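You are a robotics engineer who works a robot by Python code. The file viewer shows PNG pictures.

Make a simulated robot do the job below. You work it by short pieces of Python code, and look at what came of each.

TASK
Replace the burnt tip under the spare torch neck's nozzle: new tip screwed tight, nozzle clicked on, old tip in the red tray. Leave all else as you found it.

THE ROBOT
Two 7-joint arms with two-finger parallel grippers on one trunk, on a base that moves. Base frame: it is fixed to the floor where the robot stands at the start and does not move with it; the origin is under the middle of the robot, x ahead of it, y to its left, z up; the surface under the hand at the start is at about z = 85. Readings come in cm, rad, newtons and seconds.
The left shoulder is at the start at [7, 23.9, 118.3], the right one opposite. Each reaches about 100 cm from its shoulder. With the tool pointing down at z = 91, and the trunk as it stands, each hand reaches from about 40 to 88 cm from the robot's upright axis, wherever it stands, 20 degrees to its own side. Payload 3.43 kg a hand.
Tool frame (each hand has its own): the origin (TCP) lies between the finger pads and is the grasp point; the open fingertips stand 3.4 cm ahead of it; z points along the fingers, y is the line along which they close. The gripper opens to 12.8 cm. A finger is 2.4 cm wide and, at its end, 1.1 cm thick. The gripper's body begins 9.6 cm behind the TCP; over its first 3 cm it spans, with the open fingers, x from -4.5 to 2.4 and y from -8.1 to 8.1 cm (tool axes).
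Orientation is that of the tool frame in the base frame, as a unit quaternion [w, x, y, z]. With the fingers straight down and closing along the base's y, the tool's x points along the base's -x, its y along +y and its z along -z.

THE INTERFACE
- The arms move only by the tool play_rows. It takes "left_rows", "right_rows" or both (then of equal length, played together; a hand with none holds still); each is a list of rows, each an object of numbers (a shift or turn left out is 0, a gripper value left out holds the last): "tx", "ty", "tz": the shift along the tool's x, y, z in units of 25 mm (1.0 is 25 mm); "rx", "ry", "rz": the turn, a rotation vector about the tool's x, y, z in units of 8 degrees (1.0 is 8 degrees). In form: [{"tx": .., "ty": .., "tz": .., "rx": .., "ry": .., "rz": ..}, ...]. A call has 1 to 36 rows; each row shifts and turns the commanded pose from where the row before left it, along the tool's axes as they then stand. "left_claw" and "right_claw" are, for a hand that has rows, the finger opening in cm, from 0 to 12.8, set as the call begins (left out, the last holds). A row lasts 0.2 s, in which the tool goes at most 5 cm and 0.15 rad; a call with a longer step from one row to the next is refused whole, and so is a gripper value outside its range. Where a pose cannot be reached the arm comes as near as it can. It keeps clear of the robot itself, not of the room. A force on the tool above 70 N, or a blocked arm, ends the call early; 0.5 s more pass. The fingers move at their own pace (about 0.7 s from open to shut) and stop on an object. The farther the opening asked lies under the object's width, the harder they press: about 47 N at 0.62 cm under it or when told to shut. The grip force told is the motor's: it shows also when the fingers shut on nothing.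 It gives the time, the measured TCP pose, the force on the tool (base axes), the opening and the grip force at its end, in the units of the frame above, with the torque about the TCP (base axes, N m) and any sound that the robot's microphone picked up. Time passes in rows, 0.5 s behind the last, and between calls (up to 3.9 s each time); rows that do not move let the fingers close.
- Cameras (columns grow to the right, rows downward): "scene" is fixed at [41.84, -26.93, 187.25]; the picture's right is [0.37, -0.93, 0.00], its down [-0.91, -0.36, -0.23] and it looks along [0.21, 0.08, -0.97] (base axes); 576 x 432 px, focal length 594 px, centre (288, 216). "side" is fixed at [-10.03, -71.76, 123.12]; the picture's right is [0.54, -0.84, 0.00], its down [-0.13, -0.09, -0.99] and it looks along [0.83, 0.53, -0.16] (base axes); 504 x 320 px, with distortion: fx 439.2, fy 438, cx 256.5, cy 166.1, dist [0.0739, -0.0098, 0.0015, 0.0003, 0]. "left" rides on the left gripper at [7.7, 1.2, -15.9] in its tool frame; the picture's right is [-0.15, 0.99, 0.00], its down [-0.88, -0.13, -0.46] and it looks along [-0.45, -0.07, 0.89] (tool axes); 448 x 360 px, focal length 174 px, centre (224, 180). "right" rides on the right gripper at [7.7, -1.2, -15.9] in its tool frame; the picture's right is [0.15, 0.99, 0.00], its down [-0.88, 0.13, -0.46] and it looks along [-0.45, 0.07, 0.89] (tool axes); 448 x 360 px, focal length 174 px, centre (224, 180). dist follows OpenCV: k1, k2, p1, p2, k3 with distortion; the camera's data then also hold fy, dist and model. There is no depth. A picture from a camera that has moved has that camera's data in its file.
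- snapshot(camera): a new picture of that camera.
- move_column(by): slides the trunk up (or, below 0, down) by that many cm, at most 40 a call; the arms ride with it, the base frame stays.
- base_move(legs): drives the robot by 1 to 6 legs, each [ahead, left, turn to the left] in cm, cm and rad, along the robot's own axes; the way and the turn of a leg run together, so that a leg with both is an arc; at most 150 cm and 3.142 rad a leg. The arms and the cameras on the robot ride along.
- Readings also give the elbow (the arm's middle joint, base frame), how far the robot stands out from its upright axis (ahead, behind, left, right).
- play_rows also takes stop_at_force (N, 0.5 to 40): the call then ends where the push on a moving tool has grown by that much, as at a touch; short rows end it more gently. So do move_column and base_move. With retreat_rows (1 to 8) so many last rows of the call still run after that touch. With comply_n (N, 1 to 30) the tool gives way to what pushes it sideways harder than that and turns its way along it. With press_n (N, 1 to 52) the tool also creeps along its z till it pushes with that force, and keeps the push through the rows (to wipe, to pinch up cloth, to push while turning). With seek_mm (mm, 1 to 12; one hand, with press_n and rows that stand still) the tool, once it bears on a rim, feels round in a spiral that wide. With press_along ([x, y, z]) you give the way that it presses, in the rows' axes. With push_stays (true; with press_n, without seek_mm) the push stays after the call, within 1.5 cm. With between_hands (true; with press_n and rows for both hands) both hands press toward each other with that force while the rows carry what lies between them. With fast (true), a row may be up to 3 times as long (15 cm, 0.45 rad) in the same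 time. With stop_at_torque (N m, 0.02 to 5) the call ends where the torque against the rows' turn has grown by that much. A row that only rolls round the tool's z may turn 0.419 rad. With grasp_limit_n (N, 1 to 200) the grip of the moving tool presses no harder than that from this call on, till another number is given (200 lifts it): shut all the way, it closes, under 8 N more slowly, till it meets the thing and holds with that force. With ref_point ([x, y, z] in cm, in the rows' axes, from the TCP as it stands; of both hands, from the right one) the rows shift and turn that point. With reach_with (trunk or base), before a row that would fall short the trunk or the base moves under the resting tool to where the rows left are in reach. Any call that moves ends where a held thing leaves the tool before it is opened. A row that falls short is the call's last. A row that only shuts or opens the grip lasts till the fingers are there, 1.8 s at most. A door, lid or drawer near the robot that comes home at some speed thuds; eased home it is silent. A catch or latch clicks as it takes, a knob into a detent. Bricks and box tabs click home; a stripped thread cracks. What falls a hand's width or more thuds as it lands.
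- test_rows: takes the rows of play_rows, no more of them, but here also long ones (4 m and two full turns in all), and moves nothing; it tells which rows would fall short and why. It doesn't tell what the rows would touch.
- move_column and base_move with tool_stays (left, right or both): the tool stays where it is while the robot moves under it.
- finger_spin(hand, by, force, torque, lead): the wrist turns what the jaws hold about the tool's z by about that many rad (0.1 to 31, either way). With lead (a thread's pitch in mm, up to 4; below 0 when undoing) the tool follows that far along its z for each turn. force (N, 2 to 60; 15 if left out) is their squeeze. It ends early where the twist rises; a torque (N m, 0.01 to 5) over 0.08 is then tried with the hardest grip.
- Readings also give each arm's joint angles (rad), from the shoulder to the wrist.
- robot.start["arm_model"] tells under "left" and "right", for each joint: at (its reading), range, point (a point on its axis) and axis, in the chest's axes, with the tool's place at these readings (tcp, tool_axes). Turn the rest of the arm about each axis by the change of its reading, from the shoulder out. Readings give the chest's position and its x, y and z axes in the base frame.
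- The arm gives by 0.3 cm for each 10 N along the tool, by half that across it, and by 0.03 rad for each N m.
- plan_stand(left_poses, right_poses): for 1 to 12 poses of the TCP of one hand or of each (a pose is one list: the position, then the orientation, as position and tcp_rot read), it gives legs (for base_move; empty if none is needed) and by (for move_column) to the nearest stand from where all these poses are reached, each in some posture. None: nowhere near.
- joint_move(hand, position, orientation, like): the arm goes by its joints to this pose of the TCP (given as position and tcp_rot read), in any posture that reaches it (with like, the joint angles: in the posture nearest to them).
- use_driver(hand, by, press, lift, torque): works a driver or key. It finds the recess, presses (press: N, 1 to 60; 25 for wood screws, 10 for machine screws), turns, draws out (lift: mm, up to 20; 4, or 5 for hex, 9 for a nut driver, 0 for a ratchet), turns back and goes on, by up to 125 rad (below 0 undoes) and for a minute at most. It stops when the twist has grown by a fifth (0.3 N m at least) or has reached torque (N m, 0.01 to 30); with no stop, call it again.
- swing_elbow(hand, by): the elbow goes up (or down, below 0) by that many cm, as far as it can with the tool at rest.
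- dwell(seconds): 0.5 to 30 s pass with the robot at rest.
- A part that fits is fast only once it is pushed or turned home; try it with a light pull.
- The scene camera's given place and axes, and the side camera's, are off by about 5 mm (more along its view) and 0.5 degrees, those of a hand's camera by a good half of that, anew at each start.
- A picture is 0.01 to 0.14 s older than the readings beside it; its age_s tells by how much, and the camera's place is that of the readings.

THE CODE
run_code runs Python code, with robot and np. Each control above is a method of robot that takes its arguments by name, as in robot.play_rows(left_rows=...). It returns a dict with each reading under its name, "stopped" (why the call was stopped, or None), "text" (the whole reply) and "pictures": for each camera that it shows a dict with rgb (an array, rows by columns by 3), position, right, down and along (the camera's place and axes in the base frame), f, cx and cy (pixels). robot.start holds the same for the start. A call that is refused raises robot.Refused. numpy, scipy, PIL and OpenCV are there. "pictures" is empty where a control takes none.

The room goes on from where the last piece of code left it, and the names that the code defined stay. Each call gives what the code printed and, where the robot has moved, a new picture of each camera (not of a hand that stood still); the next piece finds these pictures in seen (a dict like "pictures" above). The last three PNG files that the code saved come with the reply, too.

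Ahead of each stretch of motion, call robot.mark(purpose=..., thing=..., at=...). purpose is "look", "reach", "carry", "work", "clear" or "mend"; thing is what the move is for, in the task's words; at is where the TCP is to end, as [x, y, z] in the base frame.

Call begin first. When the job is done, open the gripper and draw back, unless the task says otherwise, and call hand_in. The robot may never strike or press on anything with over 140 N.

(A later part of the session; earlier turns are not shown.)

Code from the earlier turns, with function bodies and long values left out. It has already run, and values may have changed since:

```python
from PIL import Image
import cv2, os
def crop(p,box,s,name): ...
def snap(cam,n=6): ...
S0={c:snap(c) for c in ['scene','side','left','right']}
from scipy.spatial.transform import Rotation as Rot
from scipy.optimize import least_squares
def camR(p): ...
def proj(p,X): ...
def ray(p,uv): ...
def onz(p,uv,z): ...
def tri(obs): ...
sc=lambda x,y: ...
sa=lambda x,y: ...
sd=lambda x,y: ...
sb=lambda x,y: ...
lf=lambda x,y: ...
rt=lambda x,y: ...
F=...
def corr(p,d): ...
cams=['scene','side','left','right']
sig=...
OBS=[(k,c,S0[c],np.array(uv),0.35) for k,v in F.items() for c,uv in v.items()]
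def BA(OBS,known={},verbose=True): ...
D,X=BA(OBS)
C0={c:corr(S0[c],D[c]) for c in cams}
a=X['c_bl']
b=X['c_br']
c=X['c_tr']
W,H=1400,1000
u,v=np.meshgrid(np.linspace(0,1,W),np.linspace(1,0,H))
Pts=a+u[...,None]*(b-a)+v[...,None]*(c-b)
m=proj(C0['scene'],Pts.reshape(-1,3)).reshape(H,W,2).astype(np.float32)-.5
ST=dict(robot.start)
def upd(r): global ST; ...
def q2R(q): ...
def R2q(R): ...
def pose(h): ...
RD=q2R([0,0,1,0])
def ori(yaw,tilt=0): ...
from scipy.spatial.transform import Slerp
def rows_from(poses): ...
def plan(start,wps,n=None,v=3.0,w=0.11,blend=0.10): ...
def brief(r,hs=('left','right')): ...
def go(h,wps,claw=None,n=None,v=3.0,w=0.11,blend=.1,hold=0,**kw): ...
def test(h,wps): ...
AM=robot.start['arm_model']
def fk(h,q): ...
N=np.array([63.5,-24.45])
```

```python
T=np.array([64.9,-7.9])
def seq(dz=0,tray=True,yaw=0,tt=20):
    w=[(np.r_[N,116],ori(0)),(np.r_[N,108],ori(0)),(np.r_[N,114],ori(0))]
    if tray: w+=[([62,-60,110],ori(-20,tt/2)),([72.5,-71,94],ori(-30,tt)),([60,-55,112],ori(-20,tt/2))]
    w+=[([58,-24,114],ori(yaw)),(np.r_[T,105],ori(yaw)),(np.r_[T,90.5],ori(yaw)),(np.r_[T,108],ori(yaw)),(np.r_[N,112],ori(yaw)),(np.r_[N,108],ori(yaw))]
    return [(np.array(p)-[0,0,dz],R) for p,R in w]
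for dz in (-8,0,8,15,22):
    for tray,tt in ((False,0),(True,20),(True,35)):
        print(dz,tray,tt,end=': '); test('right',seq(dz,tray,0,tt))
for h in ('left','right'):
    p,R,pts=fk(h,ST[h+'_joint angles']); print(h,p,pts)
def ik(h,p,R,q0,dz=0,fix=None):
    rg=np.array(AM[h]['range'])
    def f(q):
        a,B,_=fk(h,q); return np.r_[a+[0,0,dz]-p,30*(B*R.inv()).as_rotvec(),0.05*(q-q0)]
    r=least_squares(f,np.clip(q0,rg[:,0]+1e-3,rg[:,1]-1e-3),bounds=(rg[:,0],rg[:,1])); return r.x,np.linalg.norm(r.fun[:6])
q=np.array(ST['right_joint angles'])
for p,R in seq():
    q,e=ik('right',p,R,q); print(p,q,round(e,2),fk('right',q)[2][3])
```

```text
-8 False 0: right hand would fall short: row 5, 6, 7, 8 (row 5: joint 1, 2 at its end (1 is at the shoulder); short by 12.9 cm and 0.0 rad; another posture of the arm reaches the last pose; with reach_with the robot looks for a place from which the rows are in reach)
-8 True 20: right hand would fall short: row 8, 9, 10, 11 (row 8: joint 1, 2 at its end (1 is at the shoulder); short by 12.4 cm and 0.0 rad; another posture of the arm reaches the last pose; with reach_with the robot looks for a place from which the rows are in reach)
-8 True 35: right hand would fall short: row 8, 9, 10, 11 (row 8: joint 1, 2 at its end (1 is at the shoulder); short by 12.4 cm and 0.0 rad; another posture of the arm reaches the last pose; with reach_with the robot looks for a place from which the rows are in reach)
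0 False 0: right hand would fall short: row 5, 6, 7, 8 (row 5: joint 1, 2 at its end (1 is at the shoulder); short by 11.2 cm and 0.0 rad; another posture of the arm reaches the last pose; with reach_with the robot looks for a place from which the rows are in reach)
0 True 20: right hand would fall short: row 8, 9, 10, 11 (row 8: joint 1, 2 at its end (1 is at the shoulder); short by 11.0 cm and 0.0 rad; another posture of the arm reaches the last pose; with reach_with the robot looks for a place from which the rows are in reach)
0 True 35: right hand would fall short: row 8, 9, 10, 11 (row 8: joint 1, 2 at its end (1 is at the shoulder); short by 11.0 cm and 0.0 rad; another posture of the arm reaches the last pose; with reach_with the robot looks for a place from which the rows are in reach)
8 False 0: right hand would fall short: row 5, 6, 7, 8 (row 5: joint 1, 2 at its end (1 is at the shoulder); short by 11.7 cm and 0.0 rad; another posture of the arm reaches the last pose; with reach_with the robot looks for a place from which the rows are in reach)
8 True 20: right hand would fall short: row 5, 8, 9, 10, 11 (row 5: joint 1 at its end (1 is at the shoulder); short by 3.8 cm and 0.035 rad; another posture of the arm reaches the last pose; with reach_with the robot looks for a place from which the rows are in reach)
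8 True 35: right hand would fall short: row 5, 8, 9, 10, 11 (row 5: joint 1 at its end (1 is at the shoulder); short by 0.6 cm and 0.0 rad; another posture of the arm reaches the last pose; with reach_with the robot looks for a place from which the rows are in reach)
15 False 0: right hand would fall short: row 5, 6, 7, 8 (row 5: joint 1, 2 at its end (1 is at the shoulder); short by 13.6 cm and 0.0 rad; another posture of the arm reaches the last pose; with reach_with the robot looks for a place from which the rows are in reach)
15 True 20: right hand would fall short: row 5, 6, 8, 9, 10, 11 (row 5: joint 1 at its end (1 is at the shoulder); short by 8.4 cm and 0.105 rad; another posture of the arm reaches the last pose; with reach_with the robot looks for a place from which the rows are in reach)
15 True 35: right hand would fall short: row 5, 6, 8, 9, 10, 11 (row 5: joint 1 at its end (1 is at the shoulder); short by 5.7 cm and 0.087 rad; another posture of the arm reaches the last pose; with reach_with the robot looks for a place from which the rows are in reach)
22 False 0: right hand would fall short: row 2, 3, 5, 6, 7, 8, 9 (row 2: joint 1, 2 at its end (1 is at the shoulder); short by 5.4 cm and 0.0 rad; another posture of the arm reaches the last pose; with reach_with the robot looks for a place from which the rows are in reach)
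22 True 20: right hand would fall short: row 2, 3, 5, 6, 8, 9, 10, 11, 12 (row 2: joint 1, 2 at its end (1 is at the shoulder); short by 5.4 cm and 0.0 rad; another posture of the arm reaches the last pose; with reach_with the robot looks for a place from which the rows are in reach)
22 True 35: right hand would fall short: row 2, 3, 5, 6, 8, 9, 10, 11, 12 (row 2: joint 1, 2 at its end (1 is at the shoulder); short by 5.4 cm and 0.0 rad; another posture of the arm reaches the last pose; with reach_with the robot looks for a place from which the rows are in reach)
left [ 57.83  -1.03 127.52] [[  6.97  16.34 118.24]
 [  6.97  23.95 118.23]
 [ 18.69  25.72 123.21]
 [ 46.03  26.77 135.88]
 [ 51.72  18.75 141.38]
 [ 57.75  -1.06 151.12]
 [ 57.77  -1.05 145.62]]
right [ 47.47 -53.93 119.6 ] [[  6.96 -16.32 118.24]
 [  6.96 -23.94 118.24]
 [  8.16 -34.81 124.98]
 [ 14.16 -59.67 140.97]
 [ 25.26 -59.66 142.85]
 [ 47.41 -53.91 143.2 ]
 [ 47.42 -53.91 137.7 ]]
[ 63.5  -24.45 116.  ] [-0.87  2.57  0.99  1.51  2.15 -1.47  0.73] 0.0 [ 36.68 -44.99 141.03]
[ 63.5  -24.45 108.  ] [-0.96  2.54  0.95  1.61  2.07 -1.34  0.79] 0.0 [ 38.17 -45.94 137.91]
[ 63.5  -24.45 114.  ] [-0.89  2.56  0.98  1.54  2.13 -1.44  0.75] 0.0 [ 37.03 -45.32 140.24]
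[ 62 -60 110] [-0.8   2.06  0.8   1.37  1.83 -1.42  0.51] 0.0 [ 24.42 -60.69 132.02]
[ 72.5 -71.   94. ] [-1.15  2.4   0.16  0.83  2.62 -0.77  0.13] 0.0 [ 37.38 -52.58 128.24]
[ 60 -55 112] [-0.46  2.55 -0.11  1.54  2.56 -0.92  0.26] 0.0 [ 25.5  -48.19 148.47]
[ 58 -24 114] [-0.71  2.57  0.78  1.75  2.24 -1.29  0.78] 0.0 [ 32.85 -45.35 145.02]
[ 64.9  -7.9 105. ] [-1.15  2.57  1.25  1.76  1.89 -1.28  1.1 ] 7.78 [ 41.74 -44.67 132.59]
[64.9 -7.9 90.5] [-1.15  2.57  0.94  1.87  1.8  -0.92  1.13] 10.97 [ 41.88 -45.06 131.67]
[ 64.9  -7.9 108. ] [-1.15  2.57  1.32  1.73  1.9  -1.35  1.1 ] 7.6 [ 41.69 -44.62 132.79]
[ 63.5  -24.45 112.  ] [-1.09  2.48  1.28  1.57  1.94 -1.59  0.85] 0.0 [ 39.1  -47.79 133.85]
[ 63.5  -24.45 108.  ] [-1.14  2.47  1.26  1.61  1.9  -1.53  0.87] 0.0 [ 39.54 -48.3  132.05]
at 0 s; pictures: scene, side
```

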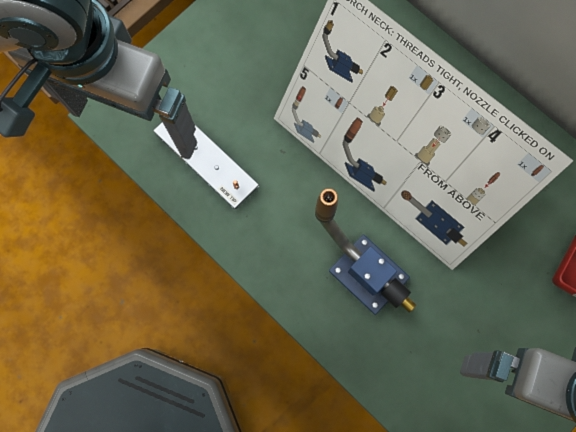

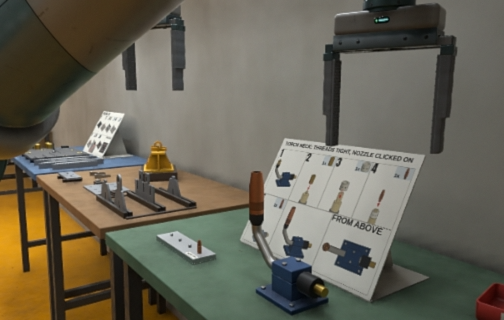

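```python
qr=np.array(ST['right_joint angles'])
rng=np.random.default_rng(0); rg=np.array(AM['right']['range'])
sols=[]
for i in range(60):
    q0=rng.uniform(rg[:,0],rg[:,1]); q,e=ik('right',np.r_[N,118],ori(0),q0)
    if e<.05 and q[1]<1.5: sols.append(q)
sols.sort(key=lambda q:np.linalg.norm(q-qr))
for q in sols[:25]:
    path=[fk('right',qr+(q-qr)*t) for t in np.linspace(0,1,11)]
    a,b=path[0][0],path[-1][0]; u=(b-a)/np.linalg.norm(b-a)
    dev=max(np.linalg.norm(np.cross(x[0]-a,u)) for x in path)
    print(q,'elbow',path[-1][2][3],'dev',round(dev,1),'minz',round(min(x[0][2] for x in path),1))
```

```text
[ 1.78  0.63 -1.27  1.48  1.72 -2.01  0.91] elbow [ 42.47 -46.49 126.93] dev 16.7 minz 102.7
[ 1.78  0.63 -1.27  1.48  1.72 -2.01  0.91] elbow [ 42.47 -46.49 126.93] dev 16.7 minz 102.7
[ 1.78  0.63 -1.27  1.48  1.72 -2.01  0.91] elbow [ 42.47 -46.49 126.93] dev 16.7 minz 102.7
[ 1.78  0.63 -1.27  1.48  1.72 -2.01  0.91] elbow [ 42.47 -46.49 126.93] dev 16.7 minz 102.7
[ 1.78  0.63 -1.27  1.48  1.72 -2.01  0.91] elbow [ 42.47 -46.49 126.93] dev 16.7 minz 102.7
[ 1.8   0.63 -1.29  1.48  1.73 -1.99  0.91] elbow [ 42.3  -46.59 127.34] dev 16.7 minz 102.7
[ 1.98  0.65 -1.59  1.48  1.88 -1.82  0.87] elbow [ 40.19 -47.16 132.44] dev 17.1 minz 102.4
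[ 1.99  0.65 -1.62  1.48  1.89 -1.8   0.86] elbow [ 40.04 -47.15 132.8 ] dev 17.1 minz 102.4
[ 2.11  0.63 -1.82  1.48  1.99 -1.69  0.82] elbow [ 38.6  -46.7  136.27] dev 17.6 minz 101.8
[ 2.33  0.55 -2.21  1.48  2.22 -1.47  0.69] elbow [ 35.88 -43.91 142.92] dev 18.8 minz 100.4
[ 2.47 -0.4   2.52  1.48  0.69  1.31  2.59] elbow [ 34.11  -8.96 147.95] dev 46.0 minz 95.7
[ 2.47 -0.4   2.52  1.48  0.69  1.31  2.59] elbow [ 34.11  -8.96 147.95] dev 46.0 minz 95.7
[ 2.47 -0.4   2.52  1.48  0.69  1.31  2.59] elbow [ 34.11  -8.96 147.95] dev 46.0 minz 95.7
[ 2.47 -0.4   2.52  1.48  0.69  1.31  2.59] elbow [ 34.11  -8.96 147.95] dev 46.0 minz 95.7
[ 2.47 -0.4   2.52  1.48  0.69  1.31  2.59] elbow [ 34.11  -8.96 147.95] dev 46.0 minz 95.7
[ 2.47 -0.39  2.53  1.48  0.67  1.3   2.61] elbow [ 34.    -9.3  148.22] dev 46.2 minz 95.4
[ 2.49 -0.38  2.57  1.48  0.64  1.28  2.63] elbow [ 33.8   -9.9  148.68] dev 46.7 minz 94.6
[ 2.02  0.65 -1.67  1.48 -1.23  1.78 -2.29] elbow [ 39.67 -47.1  133.68] dev 26.5 minz 116.8
[ 2.47 -0.4   2.52  1.48 -2.45 -1.31 -0.55] elbow [ 34.12  -8.96 147.95] dev 32.1 minz 92.0
[ 2.47 -0.4   2.52  1.48 -2.45 -1.31 -0.55] elbow [ 34.12  -8.96 147.95] dev 32.1 minz 92.0
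[ 2.11  0.63 -1.81  1.48 -1.15  1.69 -2.32] elbow [ 38.64 -46.73 136.17] dev 26.4 minz 116.8
[ 2.11  0.63 -1.82  1.48 -1.15  1.69 -2.32] elbow [ 38.61 -46.71 136.26] dev 26.4 minz 116.8
[ 1.78  0.63 -1.27  1.48 -1.42  2.01 -2.23] elbow [ 42.46 -46.5  126.95] dev 27.0 minz 116.5
[ 1.78  0.63 -1.27  1.48 -1.42  2.01 -2.23] elbow [ 42.46 -46.5  126.95] dev 27.0 minz 116.5
[ 1.78  0.63 -1.27  1.48 -1.42  2.01 -2.23] elbow [ 42.46 -46.5  126.95] dev 27.0 minz 116.5
at 0 s; pictures: none, as the robot has not moved
```

```python
RL=ori(-40,25); g=np.r_[N,102.4]; zl=RL.apply([0,0,1])
q=np.array(ST['left_joint angles'])
for p in (g-9*zl,g,g+[0,0,11]):
    q,e=ik('left',p,RL,q); print(q,e)
robot.mark(purpose='reach',thing='nozzle',at=g.tolist())
r=go('left',[(g-15*zl,RL),(g-7.5*zl,RL)],claw=6.5,blend=.15); brief(r,['left']); print(r['text'])
S1={c:snap(c) for c in cams}; ST1=dict(ST)
crop(S1['left'],(100,40,350,260),5,'a.png')
crop(S1['side'],(180,60,340,260),5,'b.png')
crop(S1['scene'],(220,120,420,330),5,'c.png')
```

```text
[ 1.74 -0.08 -1.41  1.44 -1.74  1.44 -2.3 ] 7.91887836640266e-05
[ 1.63 -0.14 -1.5   1.32 -1.83  1.33 -2.36] 2.4085875426283074e-05
[ 1.78 -0.16 -1.39  1.23 -1.71  1.45 -2.43] 4.185333047873832e-05
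stopped: None t 4.0
left [ 60.83 -22.32 109.25] z [0.3248, -0.2674, -0.9072] yaw -39.8 F [0.2, 0.2, -0.6] M [-0.05, -0.04, 0.01] open 6.55 grip 0.1 q [1.817, -0.068, -1.543, 1.454, -1.658, 1.319, -2.274]
time: 4.0
left_position: [60.83, -22.32, 109.25]
left_tcp_rot: [0.203, 0.333, 0.918, -0.072]
left_wrist_force: [0.2, 0.2, -0.6]
left_moment: [-0.05, -0.04, 0.01]
left_opening: 6.55
left_grip_force: 0.1
left_joint angles: [1.817, -0.068, -1.543, 1.454, -1.658, 1.319, -2.274]
left_elbow: [48.22, 17.91, 128.77]
right_position: [47.91, -54.15, 119.2]
right_tcp_rot: [-0.001, -0.001, 1.0, 0.0]
right_wrist_force: [-0.1, -0.4, 0.3]
right_moment: [0.01, -0.02, -0.02]
right_opening: 12.79
right_grip_force: 0.0
right_joint angles: [-0.175, 2.133, 0.295, 1.686, 2.129, -1.583, 0.255]
right_elbow: [14.25, -59.74, 140.9]
left joints allow a turn about the tool's z of: [0.698, -5.585]
trunk travel left (down, up): [-66.3, 27.7]
robot x, y, heading: [0.03, -0.02, 0.002]
stands out: [65.6, 29.9, 30.0, 68.1]
chest position: [0.39, -0.27, 118.23]
chest axes: [[1.0, 0.0, -0.0035], [0.0, 1.0, 0.0024], [0.0035, -0.0024, 1.0]]
at 4 s; pictures: scene, left, side, a.png, b.png, c.png
```

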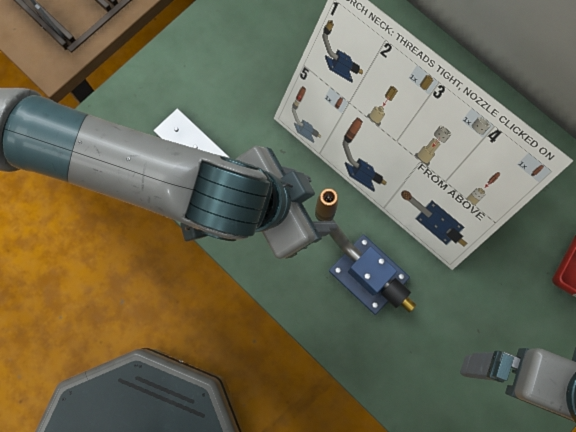

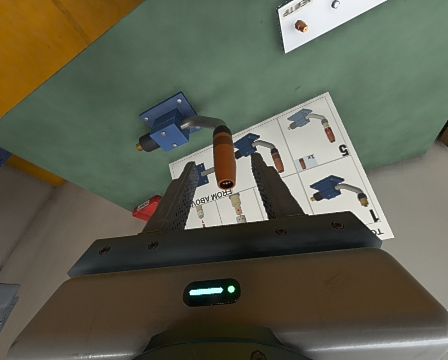

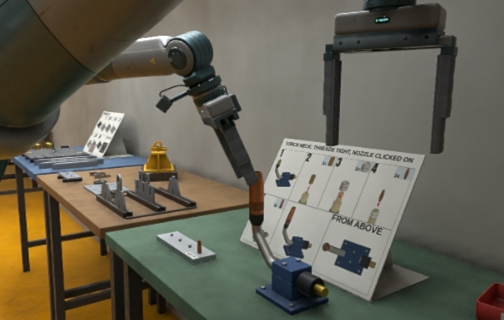

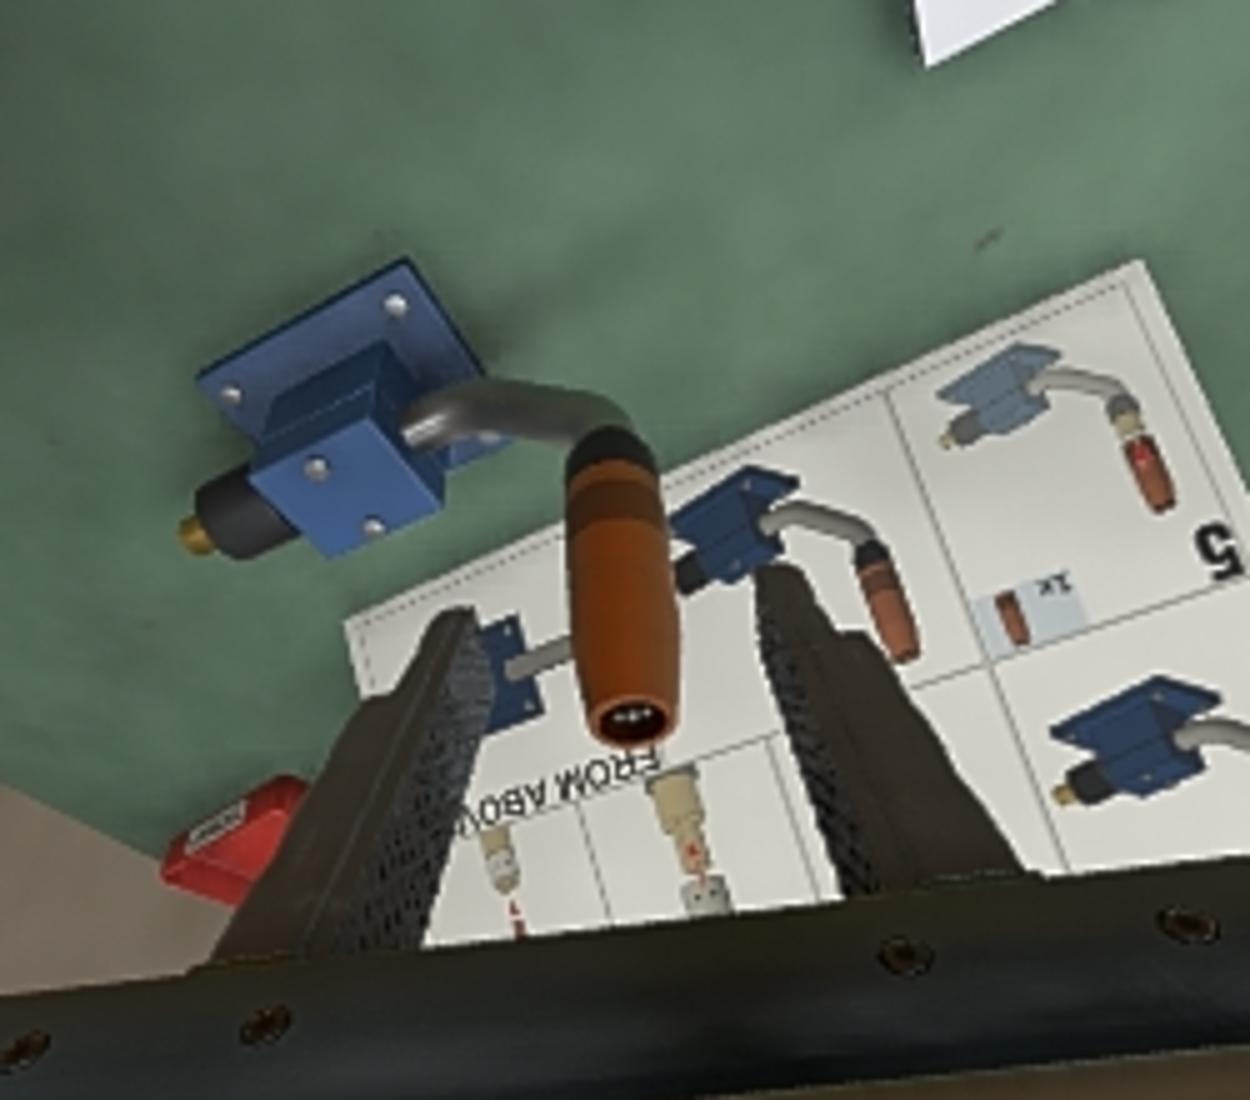

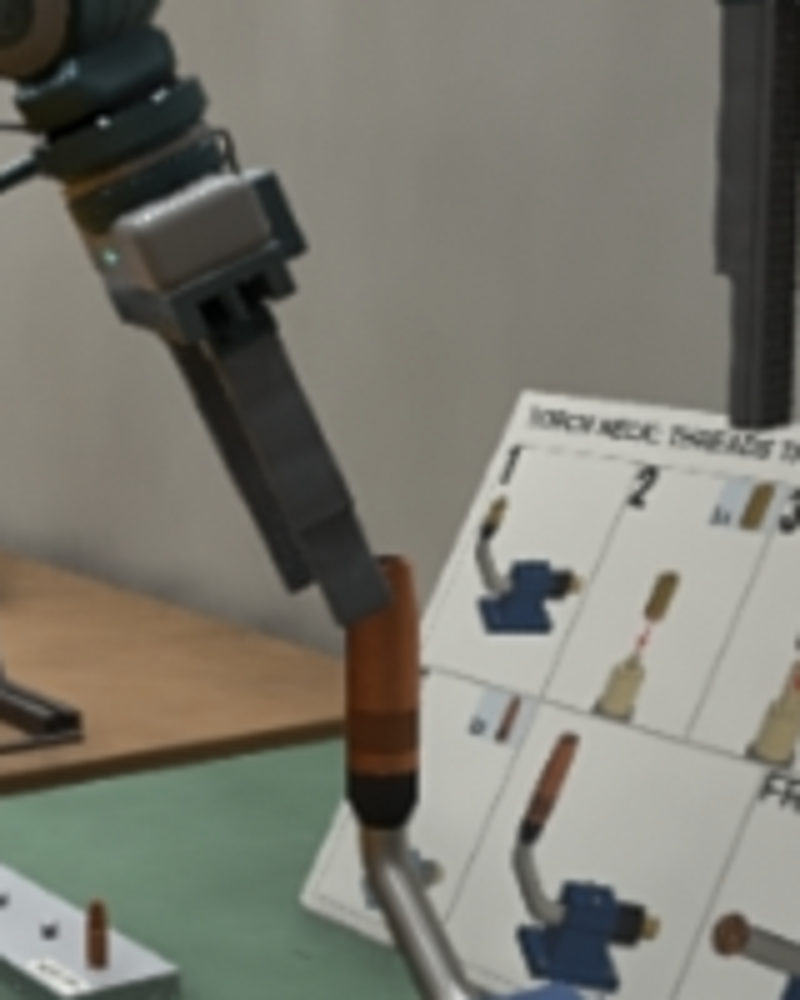

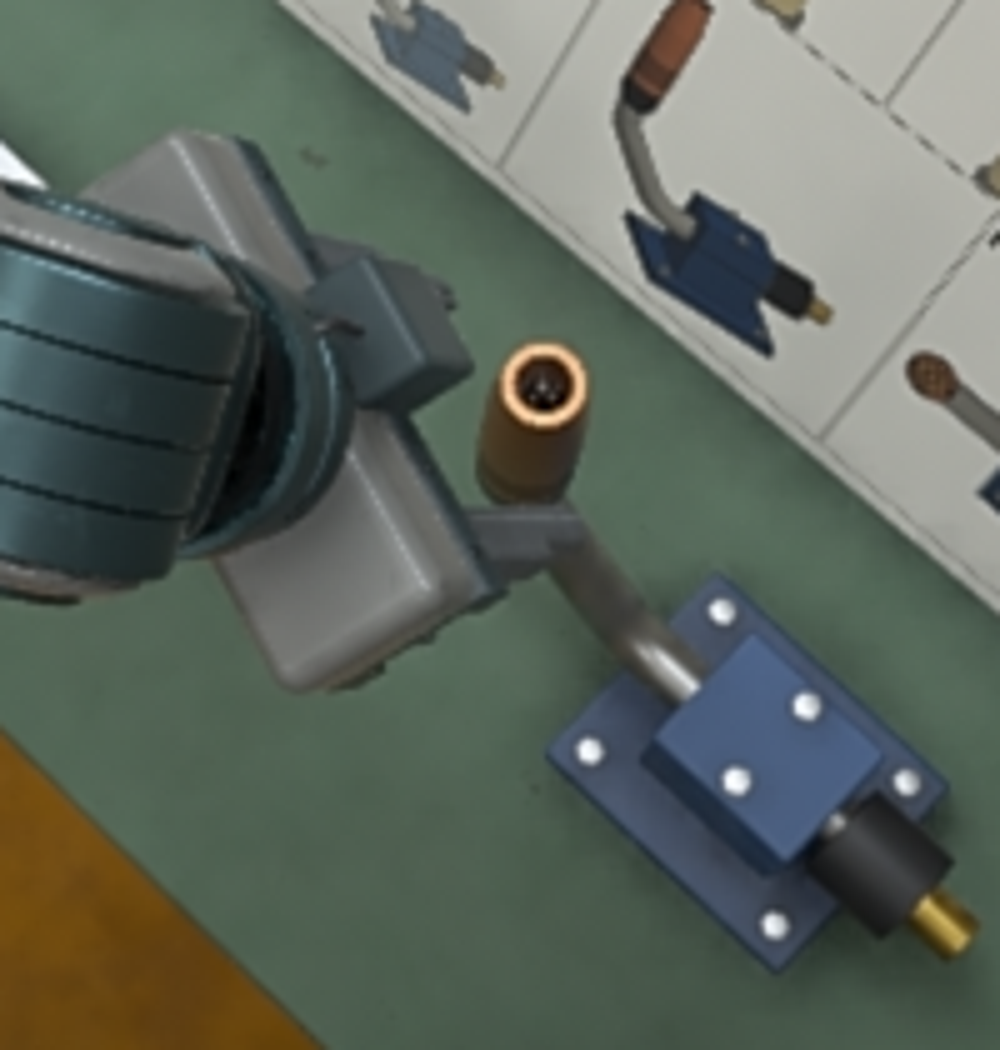

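```python
l1=lambda x,y:np.array((100+x/5,40+y/5))
for n,uv in dict(s_nl=l1(395,305),s_nr=l1(232,394),t_n=l1(316,467),t_f=l1(373,527),noz=l1(633,719),c_bl=l1(1142,259),c_br=l1(343,622),p_fr=l1(927,68)).items():
    OBS.append((n,'left',S1['left'],uv,.35))
KN={}
def tp(st,h,v): return np.array(st[h+'_position'])+q2R(st[h+'_tcp_rot']).apply(v)
def addk(n,c,p,uv,X_,s=.08,spx=.4):
    OBS.append((n,c,p,np.array(uv,float),spx)); KN[n]=(X_,s)
addk('k1','left',S1['left'],l1(474,604),tp(ST1,'left',[1.2,-3.275,3.4]))
addk('k2','left',S1['left'],l1(755,565),tp(ST1,'left',[1.2,3.275,3.4]))
addk('k3','side',S1['side'],(180+337/5,60+629/5),tp(ST1,'left',[1.2,-4.37,3.4]))
addk('k4','side',S1['side'],(180+393/5,60+603/5),tp(ST1,'left',[-1.2,-4.37,3.4]))
for o in OBS[-4:]: print(o[0],o[3],proj(o[2],KN[o[0]][0]),proj(corr(o[2],D[o[1]]),KN[o[0]][0]))
D,X=BA(OBS,KN)
def over(p,box,s,pts,name,lines=()):
    im=Image.fromarray(p['rgb']).crop(box); im=np.array(im.resize((int(im.width*s),int(im.height*s)),Image.BICUBIC))
    for P_ in pts:
        uv=(proj(p,P_)-box[:2])*s; cv2.drawMarker(im,tuple(int(round(a)) for a in uv),(0,255,255),cv2.MARKER_CROSS,9,1)
    for L in lines:
        uv=(proj(p,L)-box[:2])*s; cv2.polylines(im,[np.round(uv).astype(np.int32)],False,(0,255,255),1)
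    if name: Image.fromarray(im).save(name)
    return im
def fingers(st,h):
    o=st[h+'_opening']/2; L=[]
    for s in(-1,1):
        L.append(tp(st,h,[[1.2,s*o,-5],[1.2,s*o,3.4],[-1.2,s*o,3.4],[-1.2,s*o,-5]]))
        L.append(tp(st,h,[[1.2,s*o,3.4],[1.2,s*(o+1.1),3.4],[-1.2,s*(o+1.1),3.4],[-1.2,s*o,3.4]]))
    return L
def circ(c,r): a=np.linspace(0,2*np.pi,40); return np.array(c)+r*np.c_[np.cos(a),np.sin(a),0*a]
n_=X['noz']
over(corr(S1['left'],D['left']),(160,110,300,230),9,[n_],'a.png',fingers(ST1,'left')+[circ(n_,1.15),circ(n_-[0,0,8.8],1.5)])
over(corr(S1['side'],D['side']),(220,150,290,240),10,[n_],'b.png',fingers(ST1,'left'))
over(corr(S0['right'],D['right']),(100,130,340,230),6,[n_],'c.png',fingers(robot.start,'right'));
```

```text
k1 [194.8 160.8] [194.86 159.42] [195.33 159.13]
k2 [251. 153.] [250.51 151.55] [250.94 151.25]
k3 [247.4 185.8] [247.53 188.01] [247.99 186.31]
k4 [258.6 180.6] [258.38 182.18] [258.8  180.52]
scene [ 0.63  0.92 -0.92 -0.82 -0.5  -0.65]
side [ 0.14  0.54 -1.12 -0.36 -0.22 -0.33]
left [ 0.02 -0.55 -0.44 -0.26 -0.54 -0.36]
right [ 0.36  0.22 -0.02  0.46 -0.93 -0.02]
c_bl [79.62 -9.03 85.56] [0.15 0.11 0.17]
c_br [ 65.18 -48.37  85.38] [0.09 0.11 0.12]
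c_tr [ 79.28 -53.45 111.32] [0.13 0.12 0.11]
k1 [ 58.98 -25.1  105.69] [0.06 0.07 0.07]
k2 [ 63.23 -20.02 105.7 ] [0.07 0.06 0.07]
k3 [ 58.27 -25.84 105.66] [0.08 0.07 0.07]
k4 [ 59.96 -27.28 106.61] [0.08 0.07 0.07]
newtop [64.77 -7.97 89.44] [0.11 0.1  0.17]
noz [ 63.4  -24.52 107.45] [0.07 0.07 0.08]
p_fl [74.66  8.14 86.45] [0.18 0.16 0.2 ]
p_fr [ 66.61 -11.39  86.43] [0.1  0.09 0.15]
p_nl [68.94 10.2  86.46] [0.14 0.14 0.2 ]
p_nr [61.16 -9.08 86.26] [0.1  0.09 0.14]
peg1 [66.71 -3.34 86.78] [0.12 0.11 0.16]
s_fl [ 63.85 -32.38  86.39] [0.11 0.1  0.3 ]
s_fr [ 60.6  -40.34  86.33] [0.11 0.1  0.32]
s_nl [ 57.6  -29.88  86.33] [0.08 0.08 0.11]
s_nr [ 54.36 -37.77  86.36] [0.07 0.09 0.11]
t_f [ 60.7  -35.75  92.08] [0.08 0.08 0.1 ]
t_n [ 57.51 -34.49  92.12] [0.07 0.08 0.1 ]
rms 0.5128207099116628
at 4 s; pictures: a.png, b.png, c.png
```

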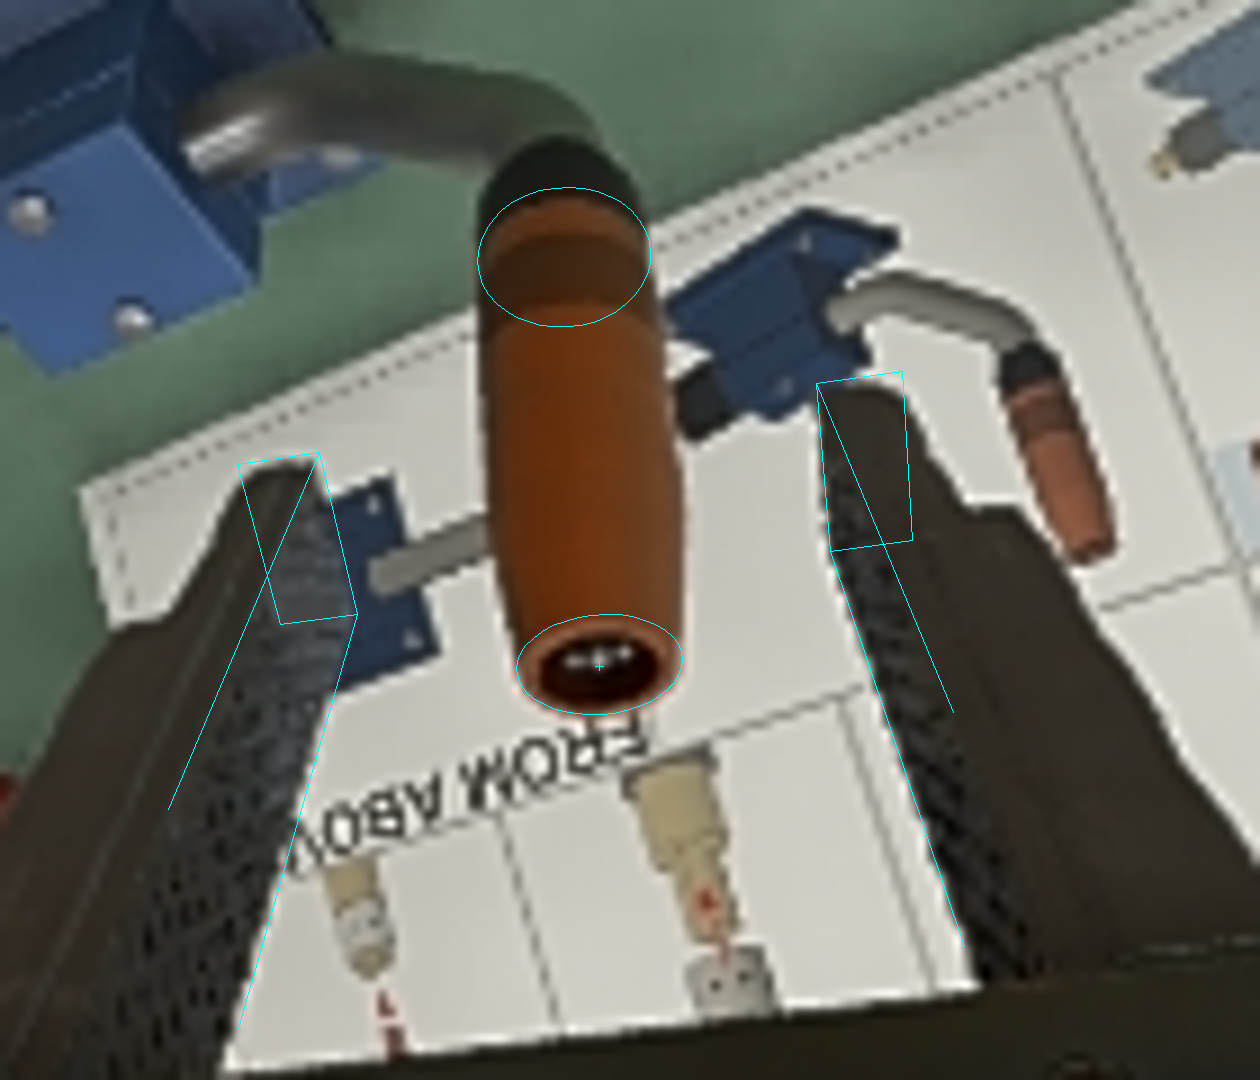

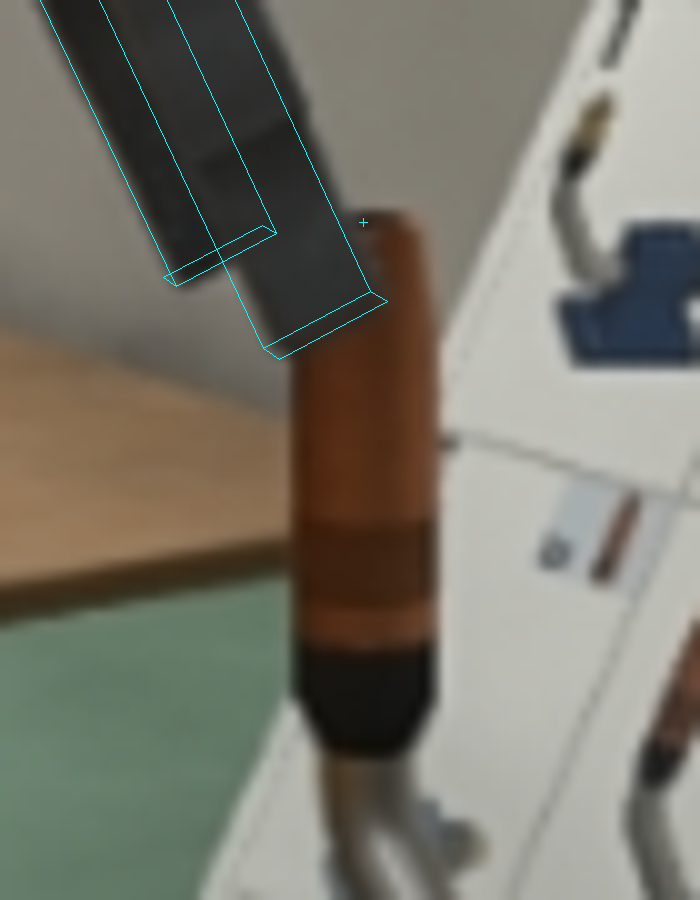

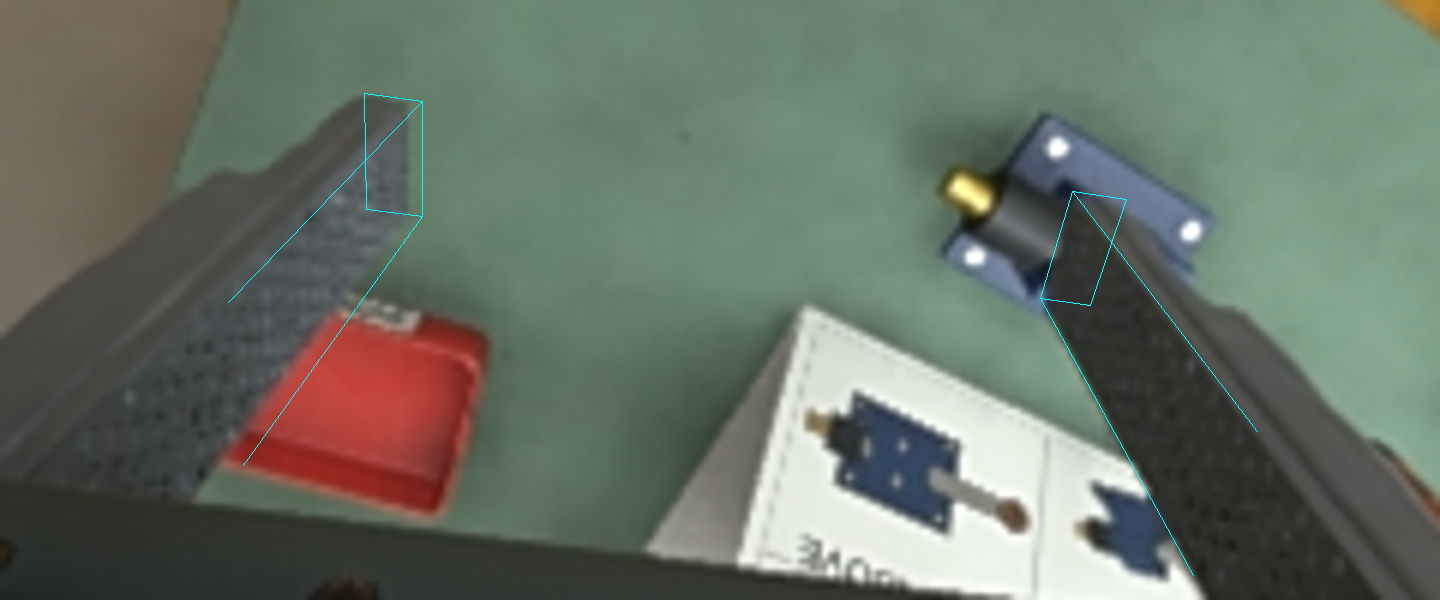

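```python
N=X['noz'][:2].copy(); g=np.r_[N,102.5]
robot.mark(purpose='reach',thing='nozzle',at=g.tolist())
r=go('left',[(g,RL)],claw=4.8,v=2.0); brief(r,['left'])
if np.linalg.norm(pose('left')[0]-g)<0.3:
    r=upd(robot.play_rows(left_rows=[{}]*3,left_claw=0)); brief(r,['left'])
crop(r['pictures']['left'],(140,110,310,250),7,'a.png')
```

```text
stopped: None t 5.7
left [ 63.42 -24.61 102.5 ] z [0.3236, -0.2751, -0.9053] yaw -39.9 F [0.7, -0.3, -0.3] M [0.04, 0.0, 0.03] open 4.86 grip 0.0 q [1.719, -0.126, -1.609, 1.346, -1.733, 1.236, -2.314]
stopped: None t 6.6
left [ 63.58 -24.45 102.42] z [0.3214, -0.2754, -0.906] yaw -40.2 F [0.7, 2.0, 1.3] M [-0.04, -0.02, 0.01] open 2.95 grip 46.7 q [1.719, -0.126, -1.607, 1.34, -1.73, 1.236, -2.323]
Traceback (most recent call last):
  File "code10", line 7, in <module>
    crop(r['pictures']['left'],(140,110,310,250),7,'a.png')
         ~~~~~~~~~~~~~^^^^^^^^
KeyError: 'left'
at 7 s; pictures: scene, left, side
```

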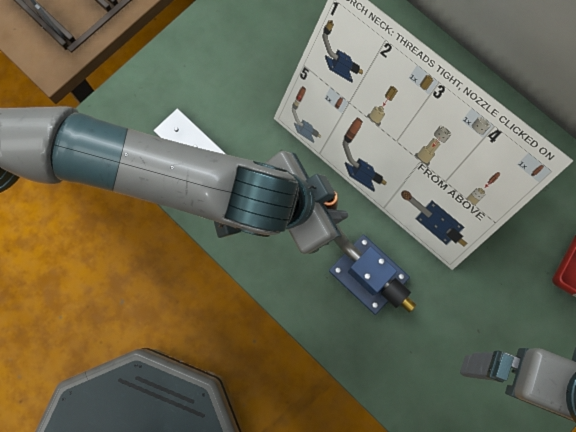

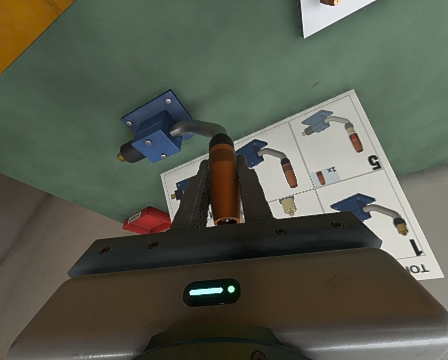

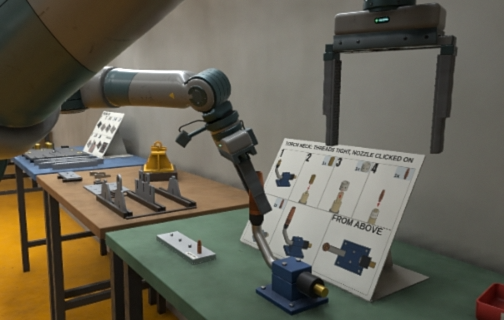

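```python
S2={c:snap(c) for c in ['left','side']}; ST2=dict(ST); GL=pose('left')
def rel(h,steps,claw=None,**kw):
    R=pose(h)[1]
    rows=[dict(zip(['tx','ty','tz'],map(float,R.inv().apply(np.array(s,float))/2.5))) for s in steps]
    a={h+'_rows':rows}
    if claw is not None: a[h+'_claw']=claw
    return upd(robot.play_rows(**a,**kw))
def extra(r):
    for l in r['text'].split('\n'):
        if not l.startswith(('time','left_','right_','trunk travel','robot x','stands out','chest ')): print('  >',l)
robot.mark(purpose='work',thing='nozzle',at=(GL[0]+[0,0,11]).tolist())
yl=RL.apply([0,1,0])
r=rel('left',[np.array([0,0,.2])+yl*.06]*3+[[0,0,.3]]*7); brief(r,['left']); extra(r)
S3={c:snap(c) for c in ['left','side']}
crop(np.hstack([S2['left']['rgb'][110:240,170:280],S3['left']['rgb'][110:240,170:280]]),(0,0,220,130),6,'a.png')
crop(np.hstack([S2['side']['rgb'][140:240,220:290],S3['side']['rgb'][140:240,220:290]]),(0,0,140,100),8,'b.png')
```

```text
stopped: None t 9.2
left [ 63.63 -24.4  105.53] z [0.3204, -0.273, -0.9071] yaw -40.2 F [-0.5, 0.5, -1.6] M [0.02, 0.01, 0.01] open 2.95 grip 47.0 q [1.756, -0.126, -1.578, 1.325, -1.691, 1.267, -2.347]
  > left joints allow a turn about the tool's z of: [0.524, -5.76]
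  > heard: pop
at 9 s; pictures: scene, left, side, a.png, b.png
```

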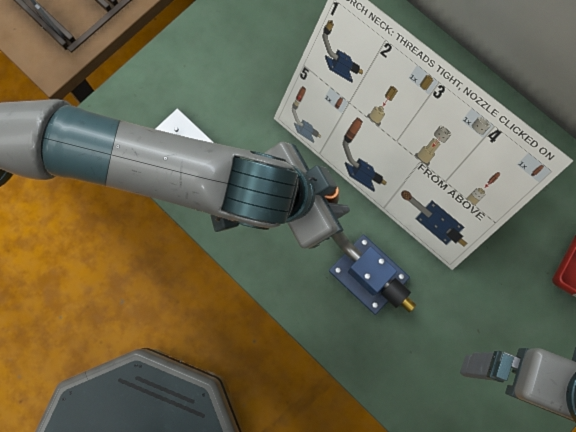

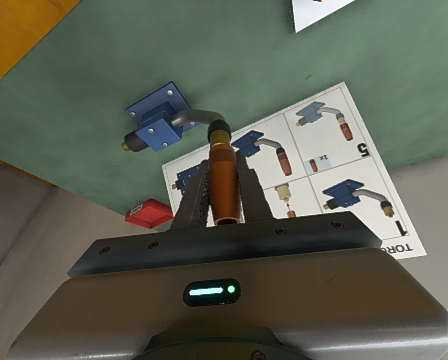

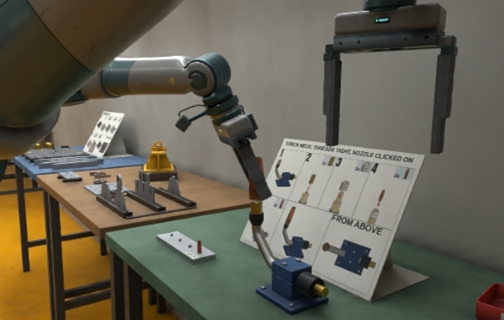

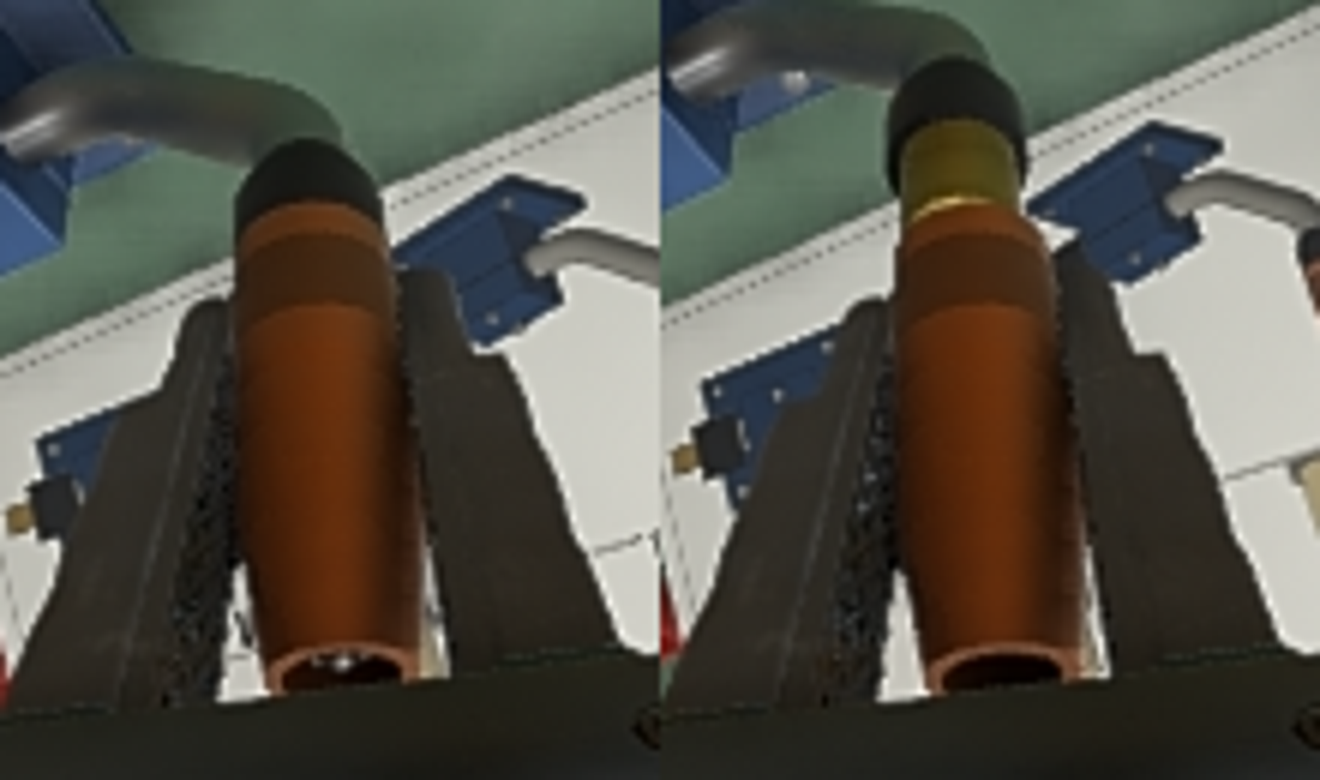

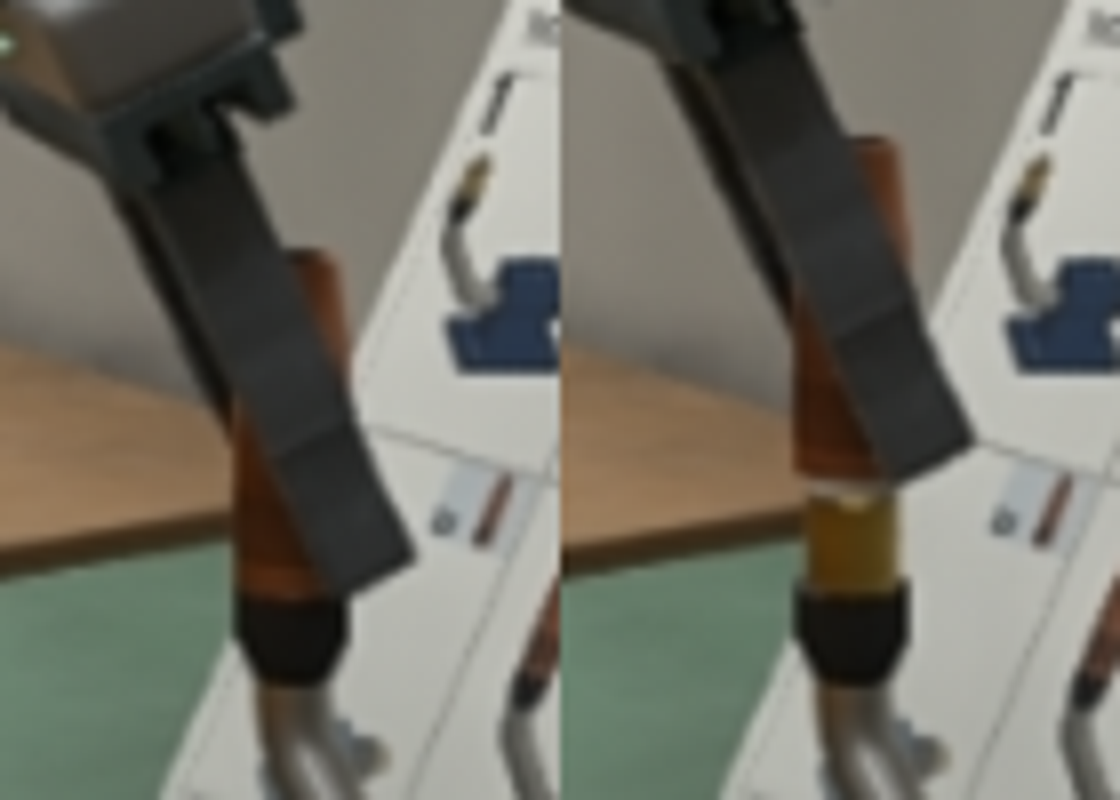

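```python
ST3=dict(ST)
r=rel('left',[[0,0,d] for d in (.4,.8,1.1,1.2,1.2,1.2,1.0,.7)]); brief(r,['left']); extra(r)
S4={c:snap(c,4) for c in ['left','side']}; ST4=dict(ST)
PARK=np.array([58,17,113.])
if r['stopped'] is None and pose('left')[0][2]>112.5:
    robot.mark(purpose='carry',thing='nozzle',at=PARK.tolist())
    r=go('left',[(PARK,pose('left')[1])],v=3.8); brief(r); extra(r)
S5={c:snap(c) for c in cams}; ST5=dict(ST)
crop(S4['left'],(160,70,290,240),7,'a.png')
crop(np.hstack([S4['side']['rgb'][120:240,220:290],S5['side']['rgb'][120:240,220:290]]),(0,0,140,120),9,'b.png')
crop(S5['scene'],(210,160,360,240),9,'c.png')
```

```text
stopped: None t 11.4
left [ 63.69 -24.42 112.92] z [0.3204, -0.273, -0.9071] yaw -40.2 F [0.1, 0.1, -1.1] M [0.02, -0.02, 0.01] open 2.95 grip 47.2 q [1.85, -0.136, -1.504, 1.257, -1.604, 1.347, -2.409]
  > left joints allow a turn about the tool's z of: [0.524, -5.411]
stopped: None t 14.8
left [ 58.08  17.05 112.65] z [0.3224, -0.2734, -0.9063] yaw -40.1 F [0.2, -0.1, -2.4] M [-0.01, -0.02, -0.02] open 2.95 grip 46.4 q [1.84, 0.843, -1.454, 2.053, -1.487, 1.388, -2.592]
right [ 47.93 -54.11 119.21] z [-0.002, -0.0, -1.0] yaw 0.1 F [-0.4, 0.0, -0.2] M [0.01, 0.01, 0.03] open 12.79 grip 0.1 q [-0.176, 2.131, 0.295, 1.682, 2.128, -1.585, 0.25]
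  > left joints allow a turn about the tool's z of: [0.349, -5.585]
at 15 s; pictures: scene, left, side, a.png, b.png, c.png
```

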